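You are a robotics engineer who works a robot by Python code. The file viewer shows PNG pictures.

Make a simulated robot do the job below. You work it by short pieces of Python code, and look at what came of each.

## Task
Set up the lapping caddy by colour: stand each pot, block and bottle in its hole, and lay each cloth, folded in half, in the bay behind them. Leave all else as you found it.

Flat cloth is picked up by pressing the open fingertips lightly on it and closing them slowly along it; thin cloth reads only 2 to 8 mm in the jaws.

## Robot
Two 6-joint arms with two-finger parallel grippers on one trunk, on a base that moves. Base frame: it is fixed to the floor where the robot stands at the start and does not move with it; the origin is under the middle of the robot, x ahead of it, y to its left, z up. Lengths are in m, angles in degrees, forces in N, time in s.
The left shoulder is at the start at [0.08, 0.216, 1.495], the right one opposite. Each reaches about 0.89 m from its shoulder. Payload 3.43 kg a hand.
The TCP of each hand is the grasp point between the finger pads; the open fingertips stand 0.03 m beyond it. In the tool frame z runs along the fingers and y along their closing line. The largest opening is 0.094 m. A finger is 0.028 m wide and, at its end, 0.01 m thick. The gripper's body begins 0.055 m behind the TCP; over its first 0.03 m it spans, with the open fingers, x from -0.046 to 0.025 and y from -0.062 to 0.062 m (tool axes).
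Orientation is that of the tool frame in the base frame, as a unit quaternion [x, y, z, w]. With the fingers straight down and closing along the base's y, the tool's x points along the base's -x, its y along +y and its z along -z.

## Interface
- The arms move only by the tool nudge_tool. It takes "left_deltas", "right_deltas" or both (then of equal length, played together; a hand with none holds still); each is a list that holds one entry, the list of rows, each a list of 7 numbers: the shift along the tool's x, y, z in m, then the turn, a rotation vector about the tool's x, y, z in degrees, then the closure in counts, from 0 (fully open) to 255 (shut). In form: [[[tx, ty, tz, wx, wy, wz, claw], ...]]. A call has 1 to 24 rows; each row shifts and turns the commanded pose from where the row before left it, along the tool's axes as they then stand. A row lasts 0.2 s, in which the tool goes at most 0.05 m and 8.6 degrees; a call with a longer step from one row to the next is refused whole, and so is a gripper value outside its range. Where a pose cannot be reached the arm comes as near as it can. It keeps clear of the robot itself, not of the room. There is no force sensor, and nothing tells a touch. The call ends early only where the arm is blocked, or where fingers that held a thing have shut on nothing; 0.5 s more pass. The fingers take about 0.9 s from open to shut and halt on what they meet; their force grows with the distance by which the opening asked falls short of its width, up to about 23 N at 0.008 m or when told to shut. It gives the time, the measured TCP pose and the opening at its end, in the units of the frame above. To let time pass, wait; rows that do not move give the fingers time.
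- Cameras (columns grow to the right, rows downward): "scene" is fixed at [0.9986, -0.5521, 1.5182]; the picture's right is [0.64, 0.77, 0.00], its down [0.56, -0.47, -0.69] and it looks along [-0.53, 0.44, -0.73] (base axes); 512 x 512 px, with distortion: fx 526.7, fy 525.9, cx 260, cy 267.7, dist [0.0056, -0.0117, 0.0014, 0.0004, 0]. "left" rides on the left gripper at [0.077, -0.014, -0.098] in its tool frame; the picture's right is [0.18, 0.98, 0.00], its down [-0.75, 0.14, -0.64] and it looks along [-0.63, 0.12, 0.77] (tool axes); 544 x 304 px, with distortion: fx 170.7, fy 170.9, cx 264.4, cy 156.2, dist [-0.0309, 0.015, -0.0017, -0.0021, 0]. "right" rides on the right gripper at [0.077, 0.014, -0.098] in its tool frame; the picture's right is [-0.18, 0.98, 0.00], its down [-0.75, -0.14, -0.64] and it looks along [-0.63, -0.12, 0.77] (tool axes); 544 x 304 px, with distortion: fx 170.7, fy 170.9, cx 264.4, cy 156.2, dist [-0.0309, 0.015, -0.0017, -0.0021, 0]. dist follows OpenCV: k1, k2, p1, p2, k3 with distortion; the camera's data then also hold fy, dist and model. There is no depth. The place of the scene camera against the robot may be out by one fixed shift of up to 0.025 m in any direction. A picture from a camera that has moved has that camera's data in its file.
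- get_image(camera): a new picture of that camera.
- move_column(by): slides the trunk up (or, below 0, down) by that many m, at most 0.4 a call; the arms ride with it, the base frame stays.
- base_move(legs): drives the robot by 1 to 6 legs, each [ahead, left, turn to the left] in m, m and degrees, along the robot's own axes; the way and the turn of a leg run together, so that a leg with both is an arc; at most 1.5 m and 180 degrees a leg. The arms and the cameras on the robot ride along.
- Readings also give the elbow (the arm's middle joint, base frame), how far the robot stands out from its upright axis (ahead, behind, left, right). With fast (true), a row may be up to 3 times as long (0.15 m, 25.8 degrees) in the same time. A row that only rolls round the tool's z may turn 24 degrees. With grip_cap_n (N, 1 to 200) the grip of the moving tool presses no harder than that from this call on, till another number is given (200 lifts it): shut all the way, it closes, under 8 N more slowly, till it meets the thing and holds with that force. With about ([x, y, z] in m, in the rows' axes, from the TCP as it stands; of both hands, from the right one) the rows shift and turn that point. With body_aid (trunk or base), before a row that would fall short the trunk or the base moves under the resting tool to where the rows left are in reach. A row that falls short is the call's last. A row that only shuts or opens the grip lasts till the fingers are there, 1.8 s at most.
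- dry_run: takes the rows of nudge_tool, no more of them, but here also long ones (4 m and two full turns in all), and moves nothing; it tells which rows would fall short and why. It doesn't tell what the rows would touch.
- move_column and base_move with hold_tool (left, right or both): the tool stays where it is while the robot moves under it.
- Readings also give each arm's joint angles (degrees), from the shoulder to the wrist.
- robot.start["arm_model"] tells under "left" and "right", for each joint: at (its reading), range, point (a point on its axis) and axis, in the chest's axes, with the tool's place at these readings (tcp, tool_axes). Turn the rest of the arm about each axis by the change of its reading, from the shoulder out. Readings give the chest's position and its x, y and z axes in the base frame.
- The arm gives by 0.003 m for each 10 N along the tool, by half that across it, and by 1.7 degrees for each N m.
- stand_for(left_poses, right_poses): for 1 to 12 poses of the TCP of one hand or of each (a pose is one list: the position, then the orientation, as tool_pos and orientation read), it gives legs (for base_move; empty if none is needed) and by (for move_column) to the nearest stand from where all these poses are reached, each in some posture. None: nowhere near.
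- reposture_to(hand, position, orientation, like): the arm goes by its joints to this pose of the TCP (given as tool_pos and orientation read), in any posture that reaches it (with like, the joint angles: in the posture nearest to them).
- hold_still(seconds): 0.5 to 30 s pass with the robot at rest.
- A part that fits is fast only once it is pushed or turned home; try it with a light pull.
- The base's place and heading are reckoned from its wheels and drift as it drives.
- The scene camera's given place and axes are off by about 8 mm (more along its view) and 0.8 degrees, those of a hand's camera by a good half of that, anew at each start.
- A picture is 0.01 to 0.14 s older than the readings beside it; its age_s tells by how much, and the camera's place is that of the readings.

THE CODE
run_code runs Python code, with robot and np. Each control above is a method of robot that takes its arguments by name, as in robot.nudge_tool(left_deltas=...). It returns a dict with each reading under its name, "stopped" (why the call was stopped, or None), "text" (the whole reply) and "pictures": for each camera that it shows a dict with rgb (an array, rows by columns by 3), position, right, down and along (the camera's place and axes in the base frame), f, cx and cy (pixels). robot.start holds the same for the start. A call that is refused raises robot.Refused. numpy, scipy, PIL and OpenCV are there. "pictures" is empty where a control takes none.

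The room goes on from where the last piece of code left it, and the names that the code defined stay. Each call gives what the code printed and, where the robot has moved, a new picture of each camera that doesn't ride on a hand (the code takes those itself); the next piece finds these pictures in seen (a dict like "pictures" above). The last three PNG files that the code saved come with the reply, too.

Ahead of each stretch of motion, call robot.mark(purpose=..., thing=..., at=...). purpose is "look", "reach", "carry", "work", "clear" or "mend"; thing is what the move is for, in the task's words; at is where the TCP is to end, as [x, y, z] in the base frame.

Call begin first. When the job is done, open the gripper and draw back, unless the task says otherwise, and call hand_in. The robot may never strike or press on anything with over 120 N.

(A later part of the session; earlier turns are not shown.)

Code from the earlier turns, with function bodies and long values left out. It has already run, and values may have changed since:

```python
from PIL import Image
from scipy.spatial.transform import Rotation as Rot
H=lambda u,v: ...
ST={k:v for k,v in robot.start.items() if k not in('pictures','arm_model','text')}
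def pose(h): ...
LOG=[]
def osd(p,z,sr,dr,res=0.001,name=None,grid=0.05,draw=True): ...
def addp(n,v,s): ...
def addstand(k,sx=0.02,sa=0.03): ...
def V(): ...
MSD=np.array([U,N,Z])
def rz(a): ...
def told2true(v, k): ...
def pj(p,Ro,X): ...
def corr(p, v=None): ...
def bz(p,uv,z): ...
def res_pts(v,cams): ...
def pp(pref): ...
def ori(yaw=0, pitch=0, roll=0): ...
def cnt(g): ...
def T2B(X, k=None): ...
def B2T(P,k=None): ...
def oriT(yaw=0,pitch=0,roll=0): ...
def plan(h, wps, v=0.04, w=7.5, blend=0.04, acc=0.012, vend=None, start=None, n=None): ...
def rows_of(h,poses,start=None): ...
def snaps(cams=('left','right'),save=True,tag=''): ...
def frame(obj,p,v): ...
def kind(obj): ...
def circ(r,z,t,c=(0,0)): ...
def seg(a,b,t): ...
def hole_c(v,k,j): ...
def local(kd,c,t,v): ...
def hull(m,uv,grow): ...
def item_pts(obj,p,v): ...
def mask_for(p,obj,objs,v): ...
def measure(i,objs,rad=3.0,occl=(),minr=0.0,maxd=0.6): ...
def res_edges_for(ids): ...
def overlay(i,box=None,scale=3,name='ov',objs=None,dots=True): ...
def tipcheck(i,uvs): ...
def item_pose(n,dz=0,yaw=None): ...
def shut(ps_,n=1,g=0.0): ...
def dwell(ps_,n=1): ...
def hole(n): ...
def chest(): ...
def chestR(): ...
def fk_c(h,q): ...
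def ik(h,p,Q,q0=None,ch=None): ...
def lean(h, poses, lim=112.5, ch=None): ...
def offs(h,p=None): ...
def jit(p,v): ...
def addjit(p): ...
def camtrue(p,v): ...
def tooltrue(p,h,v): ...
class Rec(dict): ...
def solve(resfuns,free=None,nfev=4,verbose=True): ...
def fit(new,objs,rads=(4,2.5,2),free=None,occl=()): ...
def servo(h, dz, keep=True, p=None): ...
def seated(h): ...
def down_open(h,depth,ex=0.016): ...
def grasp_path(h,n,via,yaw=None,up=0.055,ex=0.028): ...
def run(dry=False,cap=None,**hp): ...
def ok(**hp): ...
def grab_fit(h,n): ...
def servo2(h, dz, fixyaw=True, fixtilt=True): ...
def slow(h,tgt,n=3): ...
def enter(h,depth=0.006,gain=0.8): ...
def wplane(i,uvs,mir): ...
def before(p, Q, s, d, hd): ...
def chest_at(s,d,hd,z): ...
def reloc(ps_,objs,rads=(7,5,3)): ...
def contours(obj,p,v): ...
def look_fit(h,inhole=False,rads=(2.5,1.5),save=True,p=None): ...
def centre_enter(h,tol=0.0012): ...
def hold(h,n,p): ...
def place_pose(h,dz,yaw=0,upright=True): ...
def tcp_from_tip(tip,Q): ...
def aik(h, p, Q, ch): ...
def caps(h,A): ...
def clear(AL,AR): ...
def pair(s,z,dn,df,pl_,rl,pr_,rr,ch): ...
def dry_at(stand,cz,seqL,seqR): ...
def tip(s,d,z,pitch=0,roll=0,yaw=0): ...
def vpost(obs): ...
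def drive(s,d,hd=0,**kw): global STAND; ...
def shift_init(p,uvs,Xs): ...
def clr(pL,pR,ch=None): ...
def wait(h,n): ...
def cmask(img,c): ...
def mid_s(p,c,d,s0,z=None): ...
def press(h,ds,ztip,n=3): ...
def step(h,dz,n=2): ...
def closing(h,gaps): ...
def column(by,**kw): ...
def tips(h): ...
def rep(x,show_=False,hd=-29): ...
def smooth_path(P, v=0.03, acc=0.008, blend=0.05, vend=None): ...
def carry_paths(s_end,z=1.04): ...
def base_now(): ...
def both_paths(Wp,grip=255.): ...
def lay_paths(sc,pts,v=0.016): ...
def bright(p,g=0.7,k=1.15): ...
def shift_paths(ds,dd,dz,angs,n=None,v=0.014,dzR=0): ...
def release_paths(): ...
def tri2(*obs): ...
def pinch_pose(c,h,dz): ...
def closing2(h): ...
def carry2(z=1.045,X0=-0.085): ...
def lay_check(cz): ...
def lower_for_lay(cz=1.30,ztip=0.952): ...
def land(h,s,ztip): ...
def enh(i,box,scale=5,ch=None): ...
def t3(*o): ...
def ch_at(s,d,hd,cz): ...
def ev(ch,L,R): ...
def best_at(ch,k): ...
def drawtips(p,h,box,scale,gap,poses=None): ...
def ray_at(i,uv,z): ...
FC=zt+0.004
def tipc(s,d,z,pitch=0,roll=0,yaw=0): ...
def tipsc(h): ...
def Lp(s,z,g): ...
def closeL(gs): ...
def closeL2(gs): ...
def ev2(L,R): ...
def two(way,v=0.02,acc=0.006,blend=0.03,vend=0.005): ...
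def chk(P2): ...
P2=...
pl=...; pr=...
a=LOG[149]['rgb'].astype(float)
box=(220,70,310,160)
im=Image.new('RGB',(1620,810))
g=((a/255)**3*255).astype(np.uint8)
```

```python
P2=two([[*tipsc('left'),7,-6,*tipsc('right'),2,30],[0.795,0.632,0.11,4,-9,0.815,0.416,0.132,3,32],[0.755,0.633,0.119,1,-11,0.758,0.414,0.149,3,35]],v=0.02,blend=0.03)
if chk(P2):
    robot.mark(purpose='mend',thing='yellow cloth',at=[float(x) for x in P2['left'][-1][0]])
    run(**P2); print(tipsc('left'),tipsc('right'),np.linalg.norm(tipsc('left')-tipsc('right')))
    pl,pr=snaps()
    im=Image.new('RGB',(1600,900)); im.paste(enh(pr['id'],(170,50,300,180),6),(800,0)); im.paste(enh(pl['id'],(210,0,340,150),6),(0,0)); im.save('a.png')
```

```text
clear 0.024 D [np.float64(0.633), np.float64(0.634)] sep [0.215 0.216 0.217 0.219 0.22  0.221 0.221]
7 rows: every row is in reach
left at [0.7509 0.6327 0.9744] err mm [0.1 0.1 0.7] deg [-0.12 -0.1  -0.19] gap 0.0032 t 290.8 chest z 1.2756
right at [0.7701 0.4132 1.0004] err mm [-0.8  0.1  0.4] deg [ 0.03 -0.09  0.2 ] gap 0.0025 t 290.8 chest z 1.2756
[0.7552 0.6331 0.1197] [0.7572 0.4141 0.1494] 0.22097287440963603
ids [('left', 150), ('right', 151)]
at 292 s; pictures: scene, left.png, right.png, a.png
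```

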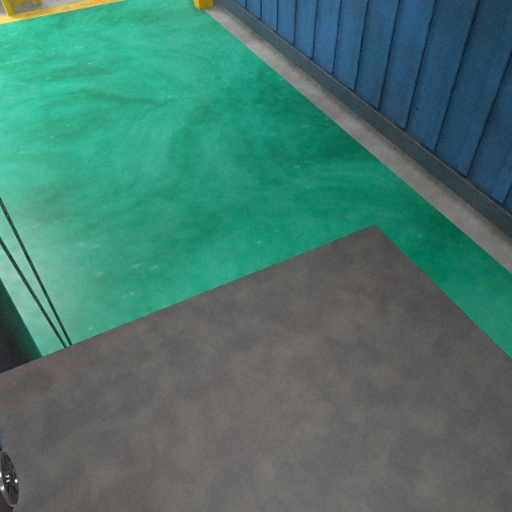

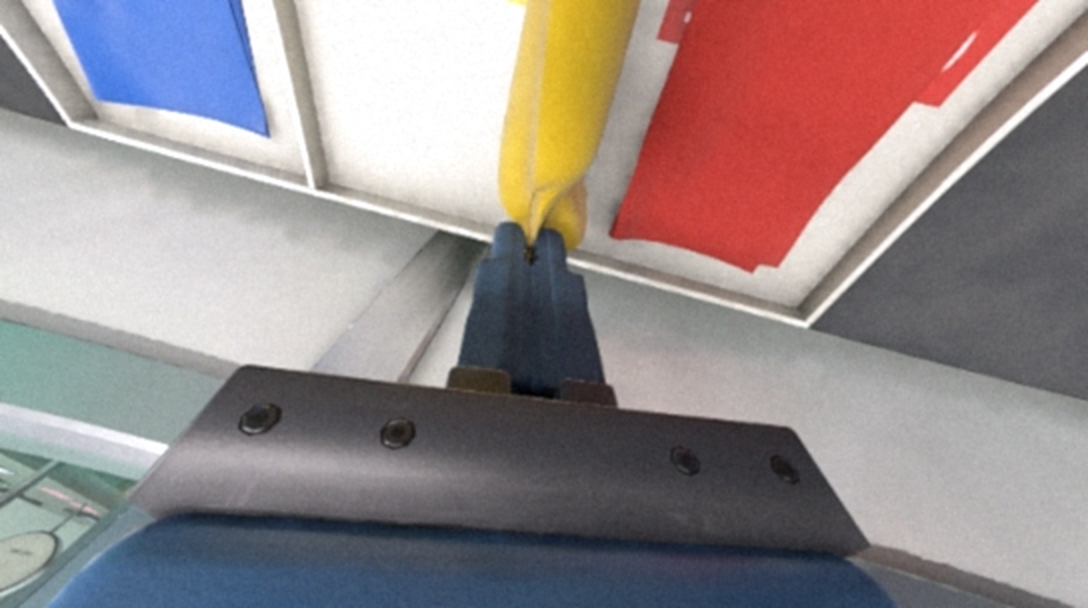

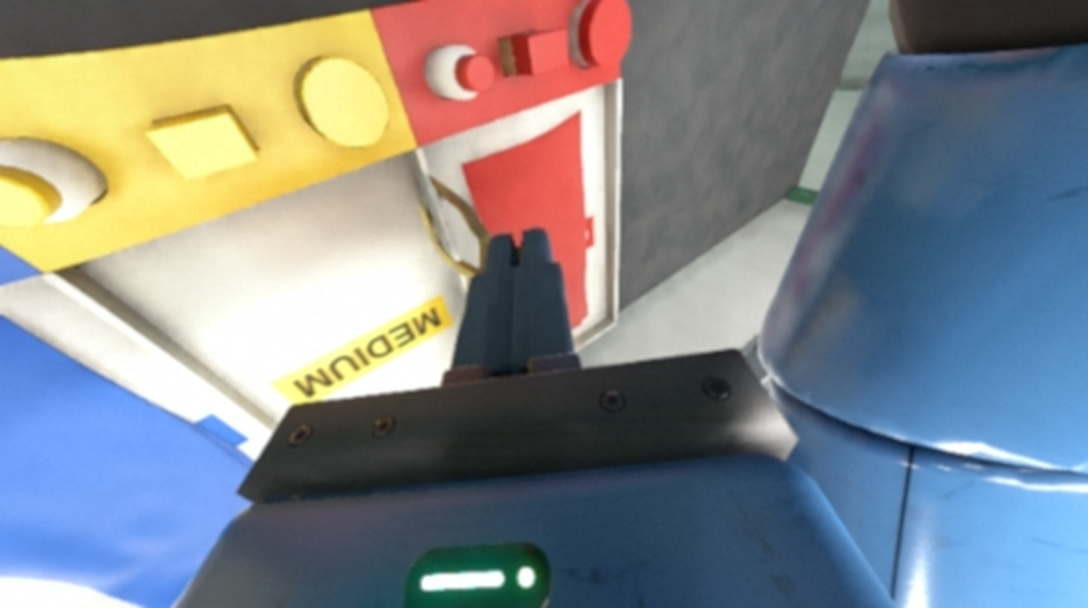

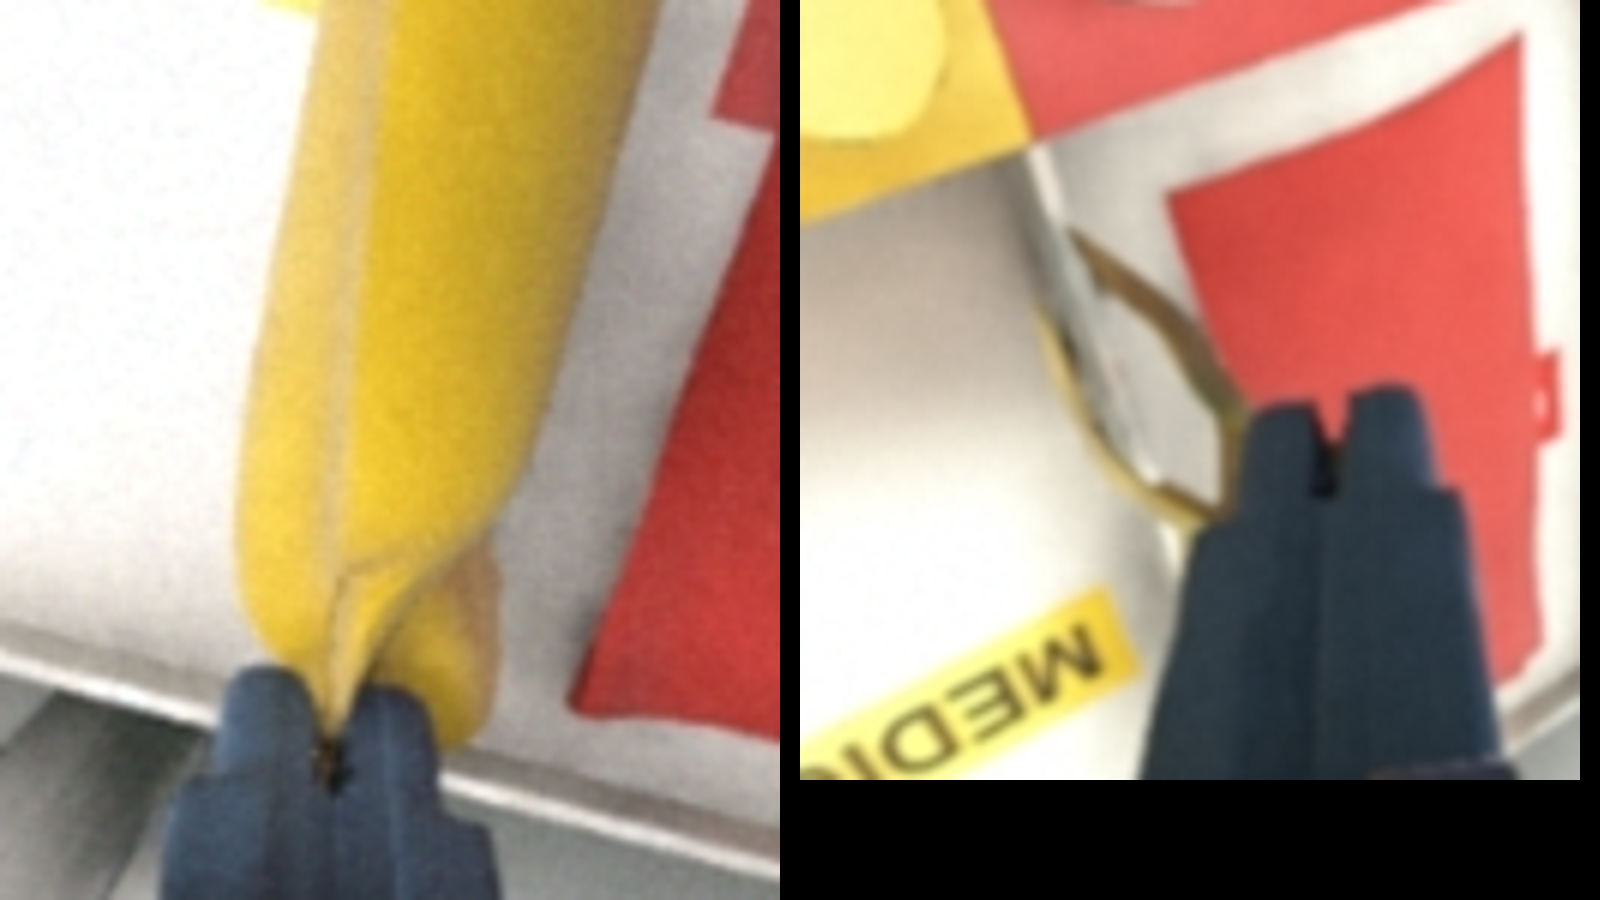

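```python
def tipw(s,d,z,pitch,roll,tw=0):
    p,Q=tipc(s,d,z,pitch,roll); return p,Q*Rot.from_euler('z',tw,degrees=True)
def two(way,v=0.02,acc=0.006,blend=0.03,vend=0.005):
    Wp=smooth_path(way,v=v,acc=acc,blend=blend,vend=vend)
    return {'left':[(*tipw(*w[0:5]),255.) for w in Wp],'right':[(*tipw(*w[5:]),255.) for w in Wp]}
ch=chestR()
def lowpts(p,Q):
    P=[[x,y,z] for x in(0.025,-0.046) for y in(-0.062,0.062) for z in(-0.055,-0.085)]+[[0.077+x,0.014+y,-0.098+0.012] for x in(-0.02,0.025) for y in(-0.022,0.022)]
    return np.array([B2T(p+Q.apply(x))-[0,0,FC] for x in P])
for tw in(0,30,45,60):
    for L,R in[((0.755,0.635,0.119,1,-11),(0.758,0.411,0.149,3,35,tw)),((0.79,0.636,0.074,1,-10),(0.775,0.412,0.08,3,33,tw)),((0.855,0.642,0.014,7,-5),(0.86,0.42,0.022,3,20,tw))]:
        A=aik('left',*tipw(*L),ch); p,Q=tipw(*R); B=aik('right',p,Q,ch); X=lowpts(p,Q); X=X[X[:,1]<0.39]
        print(tw,round(clear(A,B),3),round(A['D'],3),round(B['D'],3),'lowest over the row',X[X[:,2].argmin()].round(3), 'far dir',(MSD@Q.apply([-1,0,0])).round(2))
```

```text
0 0.025 0.634 0.626 lowest over the row [0.853 0.385 0.176] far dir [0.01 1.   0.05]
0 0.04 0.649 0.639 lowest over the row [0.869 0.385 0.11 ] far dir [0.01 1.   0.05]
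0 0.063 0.667 0.649 lowest over the row [0.905 0.313 0.116] far dir [0.01 1.   0.05]
30 0.029 0.634 0.626 lowest over the row [0.836 0.356 0.186] far dir [ 0.42  0.88 -0.24]
30 0.04 0.649 0.639 lowest over the row [0.852 0.357 0.12 ] far dir [ 0.43  0.88 -0.23]
30 0.061 0.667 0.649 lowest over the row [0.925 0.364 0.078] far dir [ 0.48  0.87 -0.13]
45 0.026 0.634 0.626 lowest over the row [0.824 0.347 0.194] far dir [ 0.59  0.72 -0.37]
45 0.029 0.649 0.639 lowest over the row [0.839 0.348 0.127] far dir [ 0.6   0.72 -0.35]
45 0.053 0.667 0.649 lowest over the row [0.911 0.355 0.083] far dir [ 0.67  0.71 -0.2 ]
60 0.017 0.634 0.626 lowest over the row [0.86  0.379 0.17 ] far dir [ 0.71  0.52 -0.47]
60 0.018 0.649 0.639 lowest over the row [0.877 0.38  0.105] far dir [ 0.73  0.52 -0.44]
60 0.047 0.667 0.649 lowest over the row [0.953 0.387 0.069] far dir [ 0.82  0.51 -0.27]
at 292 s; pictures: none, as the robot has not moved
```

```python
L0=tipsc('left'); R0=tipsc('right')
PR=[(*tipw(R0[0]-0.004*f,R0[1]-0.001*f,R0[2]+0.003*f,3,35,40*f),255.) for f in(0.1,0.28,0.5,0.72,0.9,1.0)]
print(clr([(*pose('left'),0)],PR))
if ok(right=PR):
    robot.mark(purpose='mend',thing='yellow cloth',at=[float(x) for x in PR[-1][0]])
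    run(right=PR); print(tipsc('left')-L0,tipsc('right'),np.linalg.norm(tipsc('left')-tipsc('right')),ST['left_finger_gap'])
    pl,pr=snaps()
    im=Image.new('RGB',(1600,900)); im.paste(enh(pr['id'],(170,50,300,180),6),(800,0)); im.paste(enh(pl['id'],(210,0,340,150),6),(0,0)); im.save('a.png')
```

```text
[0.023, 0.022, 0.023, 0.024, 0.025, 0.025]
6 rows: every row is in reach
right at [0.7664 0.4124 1.0032] err mm [ 0.2  0.3 -0.2] deg [0.1  0.07 0.12] gap 0.0025 t 293.1 chest z 1.2756
[ 0.0001 -0.0003 -0.0003] [0.7535 0.4134 0.1522] 0.2217877324682215 0.0032
ids [('left', 152), ('right', 153)]
at 294 s; pictures: scene, left.png, right.png, a.png
```

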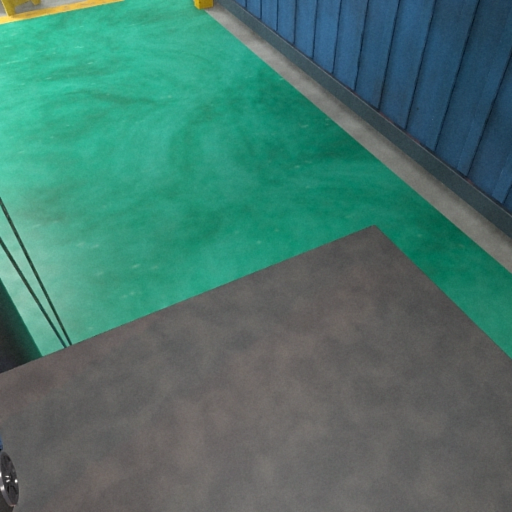

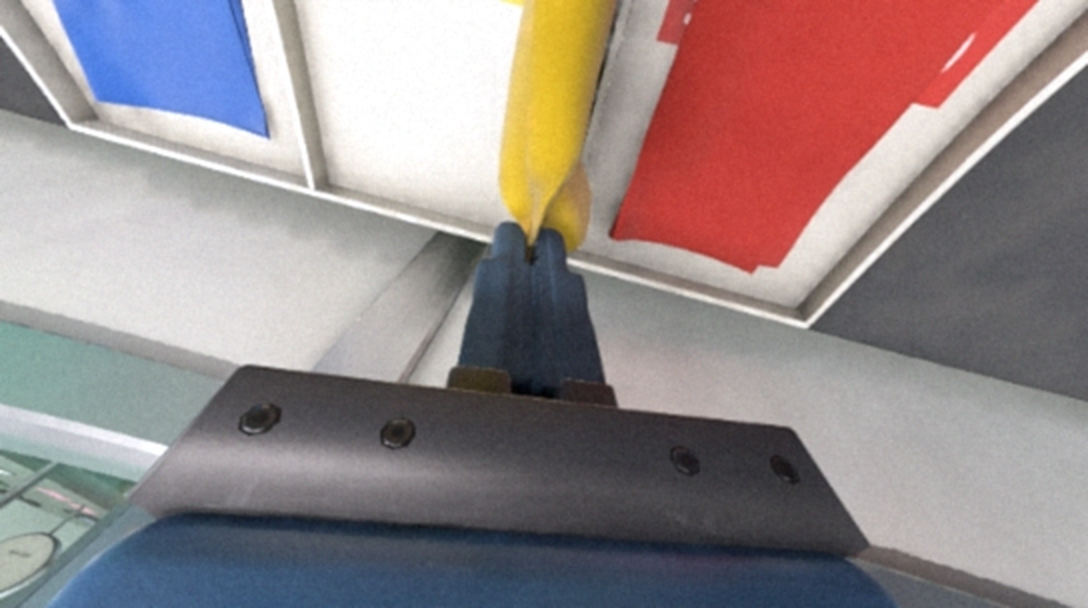

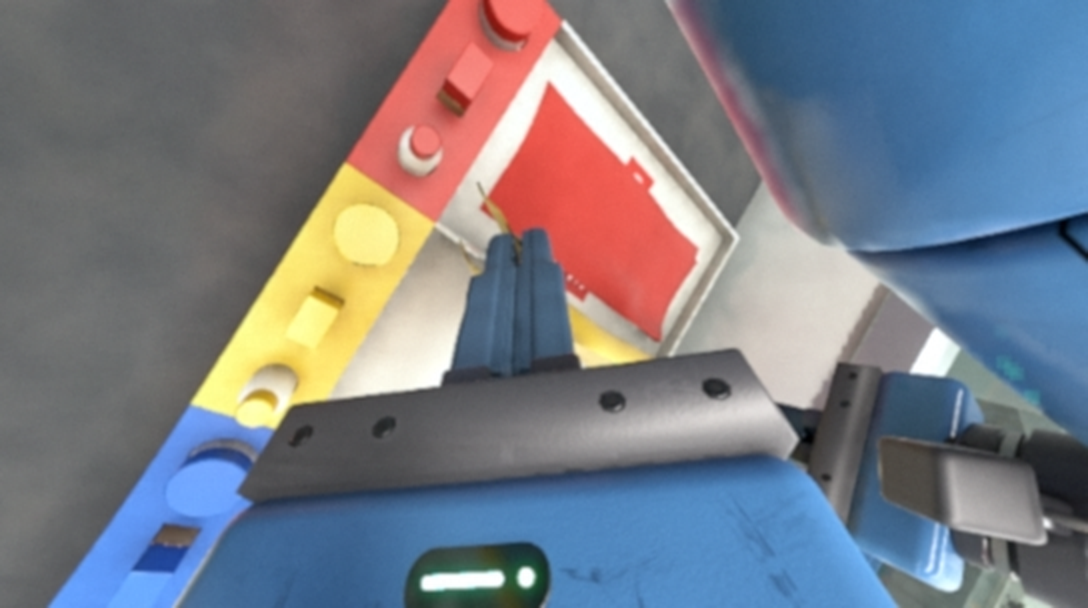

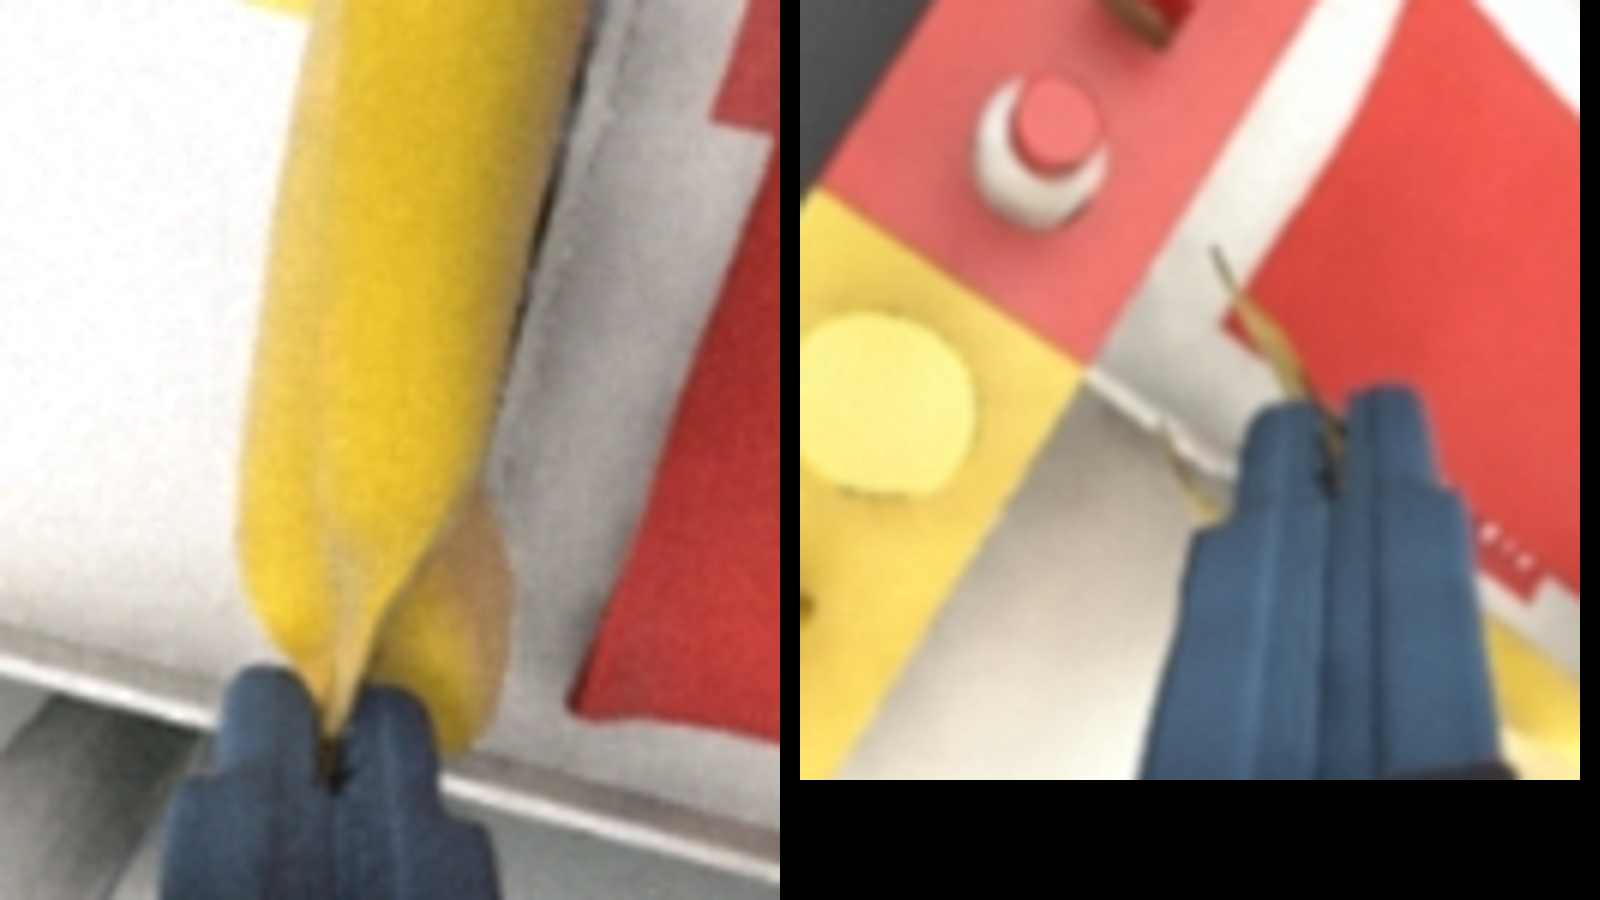

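```python
def sepfix(L,R,S=0.2215):
    R=list(R); R[1]=L[1]-np.sqrt(S*S-(L[0]-R[0])**2-(L[2]-R[2])**2); return list(L)+R
P2=two([[*tipsc('left'),1,-11,*tipsc('right'),3,35,40],sepfix([0.775,0.634,0.098,2,-10],[0.785,0,0.124,3,34,40]),sepfix([0.843,0.639,0.078,5,-6],[0.87,0,0.085,3,30,40])],v=0.013,blend=0.02)
if chk(P2):
    robot.mark(purpose='mend',thing='yellow cloth',at=[float(x) for x in P2['left'][-1][0]])
    run(**P2); print(tipsc('left'),tipsc('right'))
    pl,pr=snaps()
    im=Image.new('RGB',(1600,900))
    im.paste(osd(corr(pl),FC+0.002,(0.73,0.922),(0.49,0.706),0.00024,grid=0.02),(0,0))
    im.paste(osd(corr(pr),FC+0.002,(0.73,0.922),(0.38,0.596),0.00024,grid=0.02),(800,0))
    im.save('a.png')
```

```text
clear 0.027 D [np.float64(0.65), np.float64(0.631)] sep [0.222 0.222 0.221 0.221 0.221 0.221 0.221 0.221 0.221 0.221]
10 rows: every row is in reach
left at [0.8406 0.6374 0.9328] err mm [-0.1  0.3 -0.1] deg [-0.23 -0.21 -0.11] gap 0.0032 t 295.9 chest z 1.2756
right at [0.8812 0.4178 0.937 ] err mm [-0.1 -0.5 -0. ] deg [ 0.1  -0.02  0.06] gap 0.0027 t 295.9 chest z 1.2756
[0.843  0.6392 0.0779] [0.8699 0.4188 0.085 ]
ids [('left', 154), ('right', 155)]
at 296 s; pictures: scene, left.png, right.png, a.png
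```

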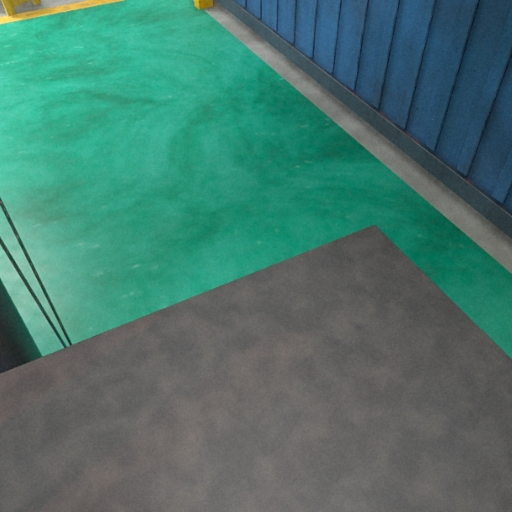

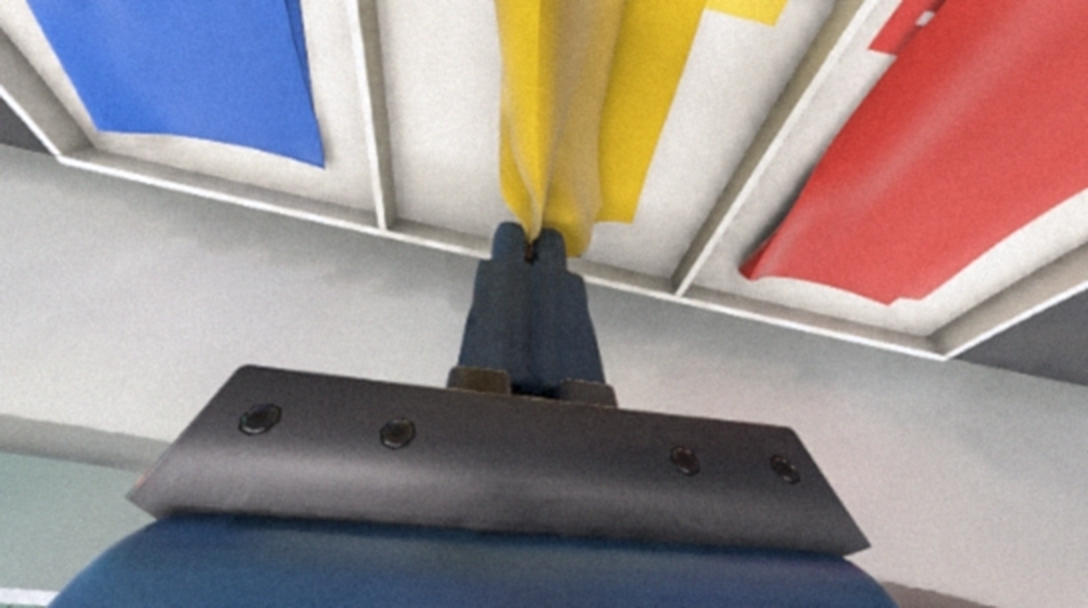

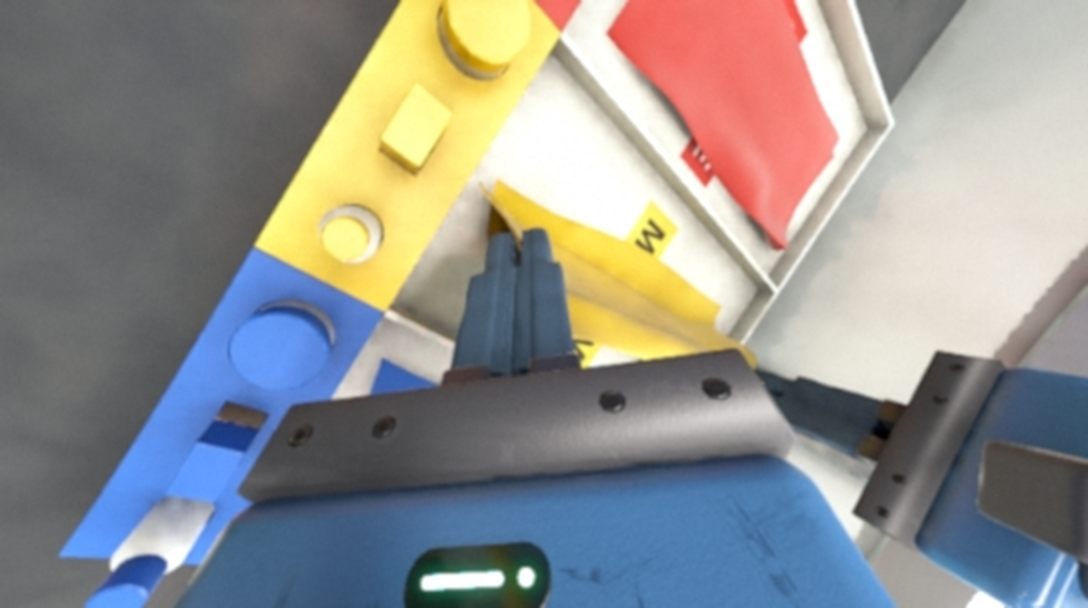

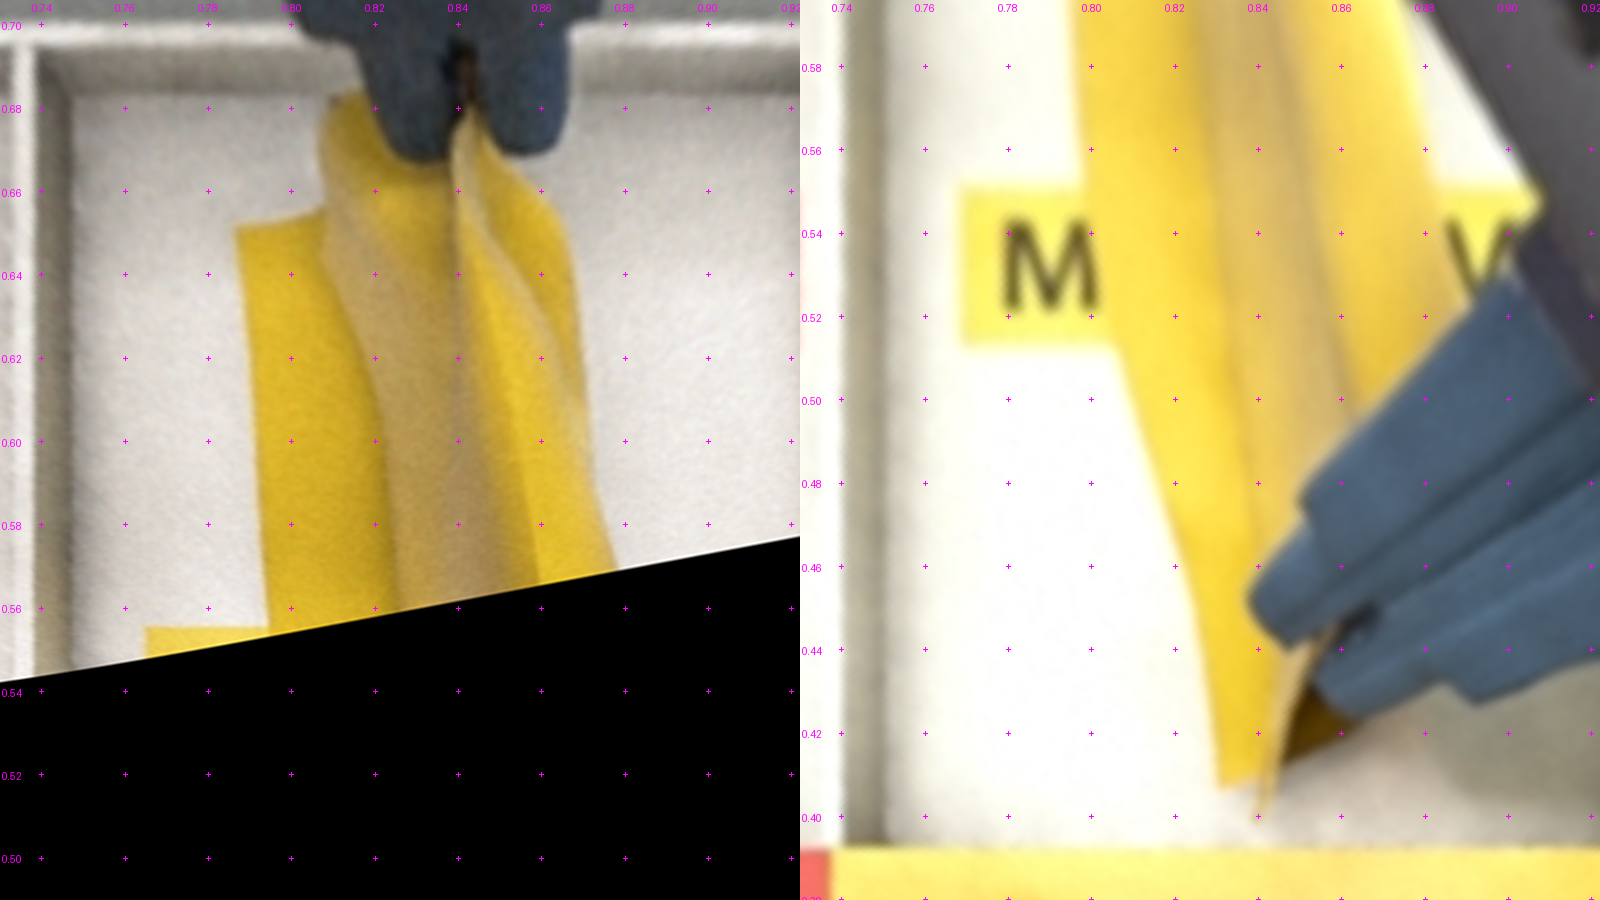

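```python
P2=two([[*tipsc('left'),5,-6,*tipsc('right'),3,30,40],sepfix([0.815,0.638,0.112,3,-9],[0.815,0,0.13,3,33,40]),sepfix([0.752,0.636,0.118,1,-13],[0.743,0,0.134,3,36,40]),sepfix([0.782,0.638,0.097,2,-12],[0.77,0,0.108,3,35,40]),sepfix([0.838,0.641,0.08,5,-8],[0.825,0,0.086,3,33,40])],v=0.016,blend=0.015)
if chk(P2):
    robot.mark(purpose='mend',thing='yellow cloth',at=[float(x) for x in P2['left'][-1][0]])
    print('go' if min(clr(P2['left'],P2['right']))>0.018 else 'tight',clr(P2['left'],P2['right']))
```

```text
clear 0.024 D [np.float64(0.649), np.float64(0.637)] sep [0.222 0.221 0.221 0.221 0.221 0.221 0.221 0.221 0.221 0.221 0.221 0.221 0.221 0.221 0.222]
15 rows: every row is in reach
go [0.068, 0.06, 0.049, 0.041, 0.036, 0.031, 0.027, 0.024, 0.026, 0.03, 0.034, 0.038, 0.042, 0.045, 0.046]
at 296 s; pictures: scene
```

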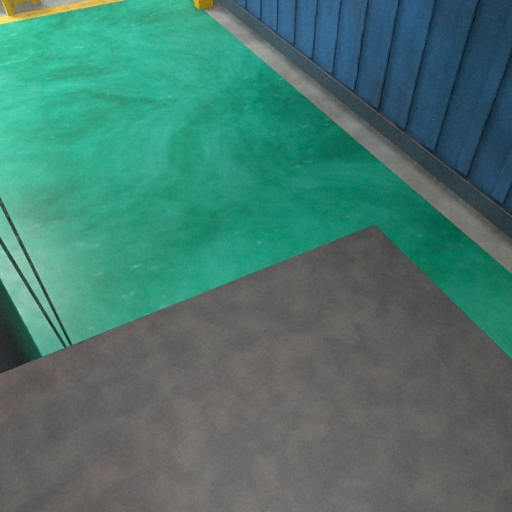

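```python
run(**P2); print(tipsc('left'),tipsc('right'))
def look2():
    global pl,pr
    pl,pr=snaps()
    im=Image.new('RGB',(1600,900))
    im.paste(osd(corr(pl),FC+0.002,(0.745,0.937),(0.49,0.706),0.00024,grid=0.02),(0,0))
    im.paste(osd(corr(pr),FC+0.002,(0.745,0.937),(0.38,0.596),0.00024,grid=0.02),(800,0))
    im.save('a.png')
look2()
```

```text
left at [0.8352 0.6389 0.9348] err mm [ 0.3 -0.1  0. ] deg [-0.14 -0.04 -0.38] gap 0.0032 t 299.4 chest z 1.2756
right at [0.8373 0.4193 0.9378] err mm [0.1 0.3 0.4] deg [-0.09 -0.12  0.16] gap 0.0025 t 299.4 chest z 1.2756
[0.8383 0.6408 0.08  ] [0.8251 0.4202 0.0863]
ids [('left', 156), ('right', 157)]
at 300 s; pictures: scene, left.png, right.png, a.png
```

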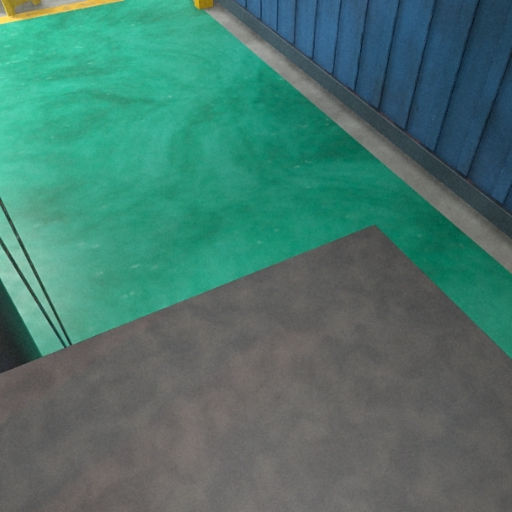

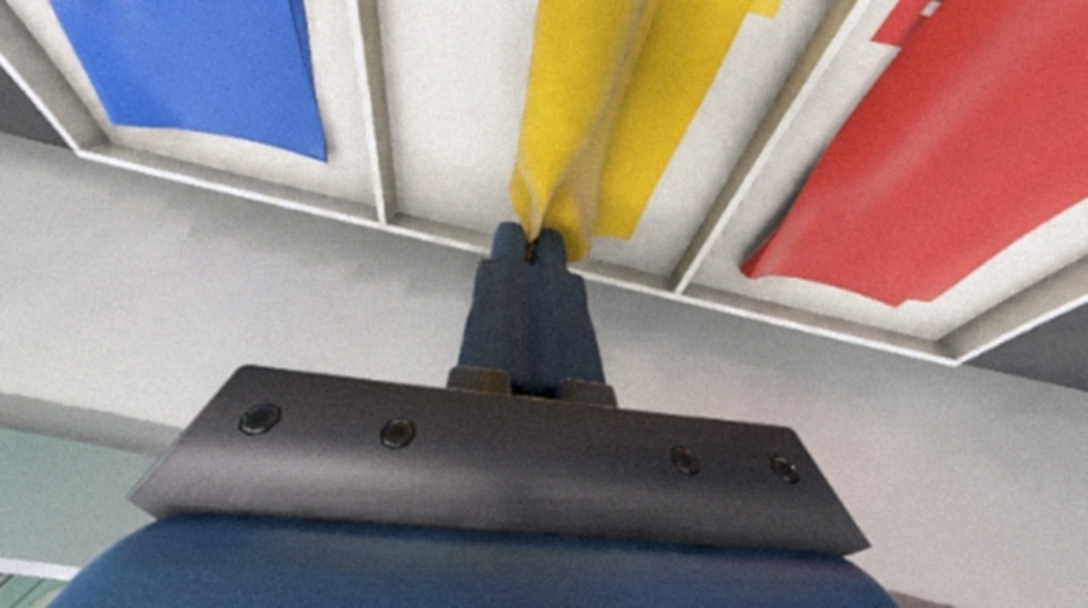

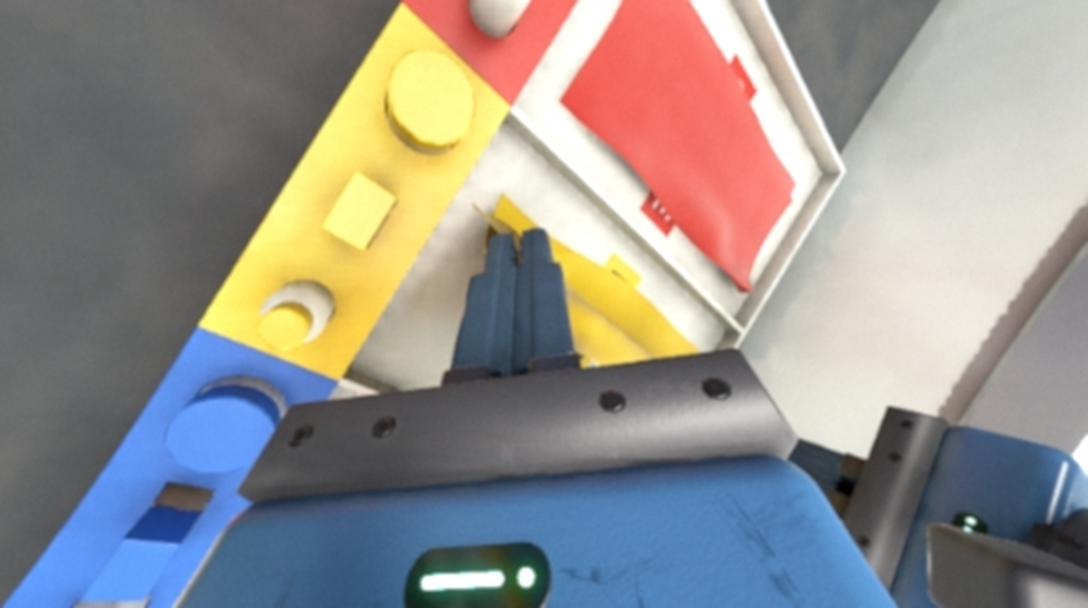

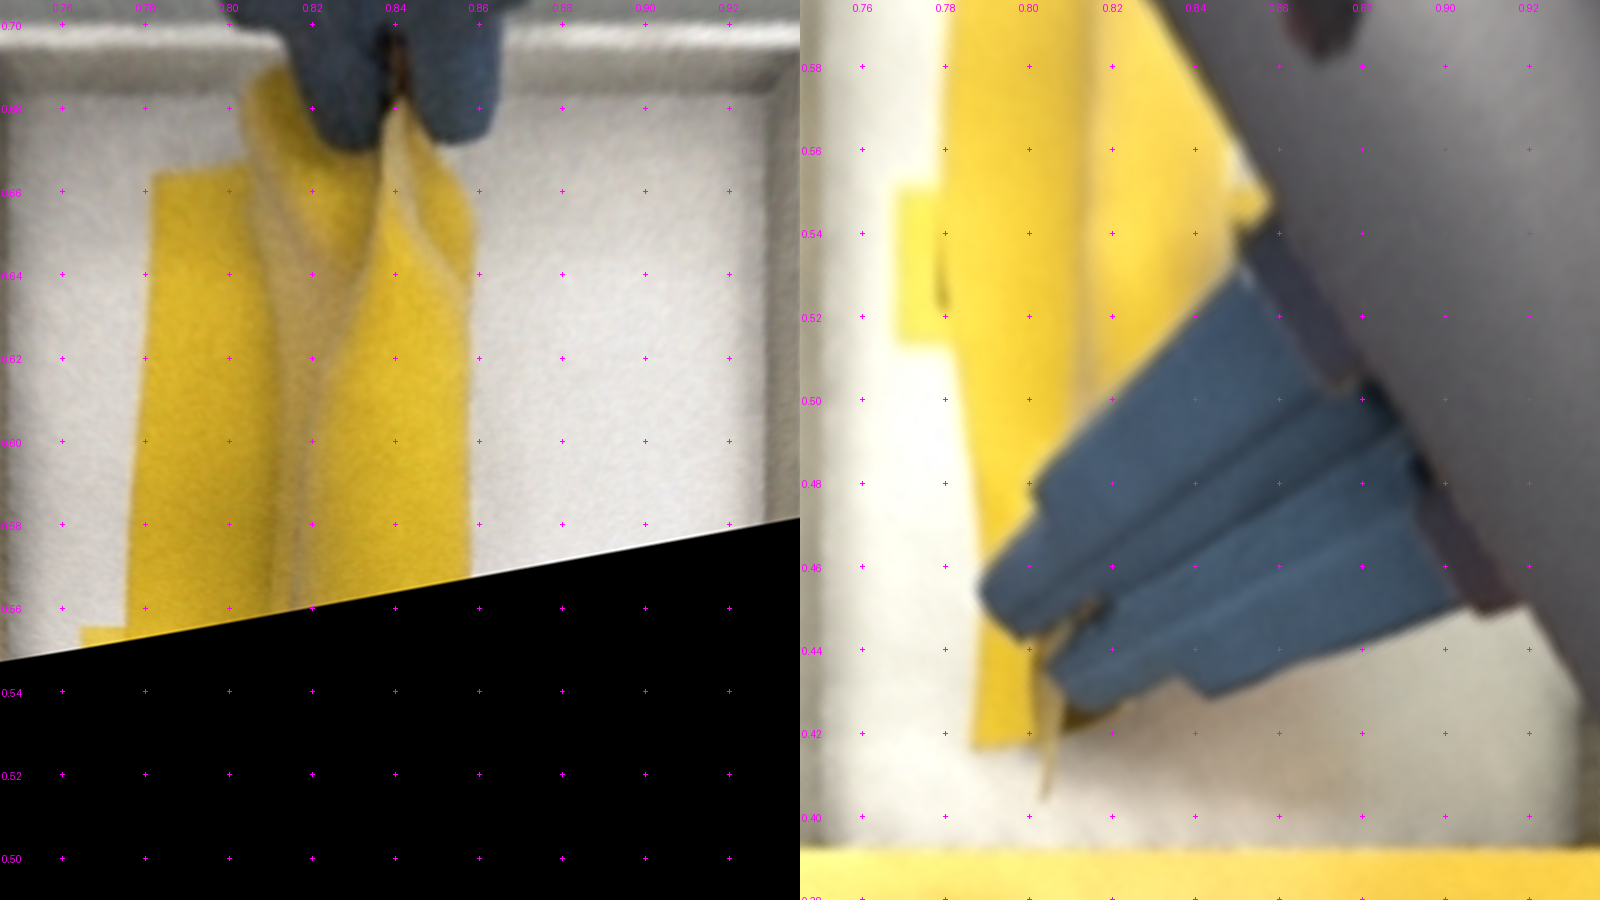

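```python
P2=two([[*tipsc('left'),5,-8,*tipsc('right'),3,33,40],sepfix([0.785,0.648,0.083,3,-10],[0.783,0,0.089,3,34,40]),sepfix([0.797,0.649,0.066,4,-9],[0.796,0,0.072,3,33,40]),sepfix([0.828,0.649,0.042,7,-5],[0.83,0,0.048,3,29,38]),sepfix([0.850,0.648,0.016,10,-2],[0.859,0,0.022,3,24,35])],v=0.012,blend=0.01,vend=0.004)
for p,Q,g in P2['right'][-4:]:
    X=lowpts(p,Q); X=X[X[:,1]<0.395]; print(X[np.argsort(X[:,2])[:3]].round(3).tolist())
go=chk(P2)
```

```text
[[0.904, 0.367, 0.091], [0.918, 0.366, 0.117], [0.863, 0.372, 0.148]]
[[0.913, 0.368, 0.084], [0.926, 0.366, 0.11], [0.871, 0.371, 0.139]]
[[0.921, 0.368, 0.077], [0.933, 0.366, 0.105], [0.877, 0.37, 0.132]]
[[0.924, 0.368, 0.075], [0.936, 0.366, 0.102], [0.879, 0.37, 0.129]]
clear 0.044 D [np.float64(0.664), np.float64(0.656)] sep [0.221 0.221 0.221 0.221 0.221 0.221 0.221 0.221 0.221 0.221 0.221 0.221 0.221 0.221]
14 rows: every row is in reach
at 300 s; pictures: scene
```

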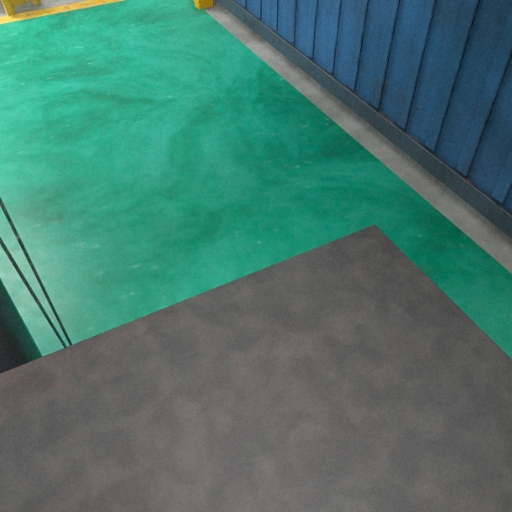

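```python
P2=two([[*tipsc('left'),5,-8,*tipsc('right'),3,33,40],sepfix([0.785,0.648,0.083,3,-10],[0.783,0,0.089,3,34,40]),sepfix([0.797,0.649,0.066,4,-9],[0.796,0,0.072,3,33,40]),sepfix([0.828,0.649,0.042,7,-5],[0.83,0,0.048,2,27,36]),sepfix([0.850,0.648,0.016,10,-2],[0.859,0,0.023,1,20,30])],v=0.012,blend=0.01,vend=0.004)
X=lowpts(*P2['right'][-1][:2]); X=X[X[:,1]<0.395]; print(X[np.argsort(X[:,2])[:3]].round(3).tolist())
if chk(P2):
    robot.mark(purpose='mend',thing='yellow cloth',at=[float(x) for x in P2['left'][-1][0]])
    run(**P2); print(tipsc('left'),tipsc('right')); look2()
```

```text
[[0.924, 0.373, 0.081], [0.934, 0.373, 0.109], [0.876, 0.372, 0.131]]
clear 0.044 D [np.float64(0.664), np.float64(0.662)] sep [0.221 0.221 0.221 0.221 0.221 0.221 0.221 0.221 0.221 0.221 0.221 0.221 0.221 0.221]
14 rows: every row is in reach
left at [0.8496 0.6443 0.8712] err mm [0.4 0.2 0.5] deg [-0.14  0.32 -0.06] gap 0.0032 t 302.7 chest z 1.2756
right at [0.8668 0.4267 0.8766] err mm [ 0.1  0.3 -0.1] deg [-0.36  0.09  0.02] gap 0.0025 t 302.7 chest z 1.2756
[0.8502 0.6482 0.0165] [0.8591 0.427  0.0229]
ids [('left', 158), ('right', 159)]
at 303 s; pictures: scene, left.png, right.png, a.png
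```

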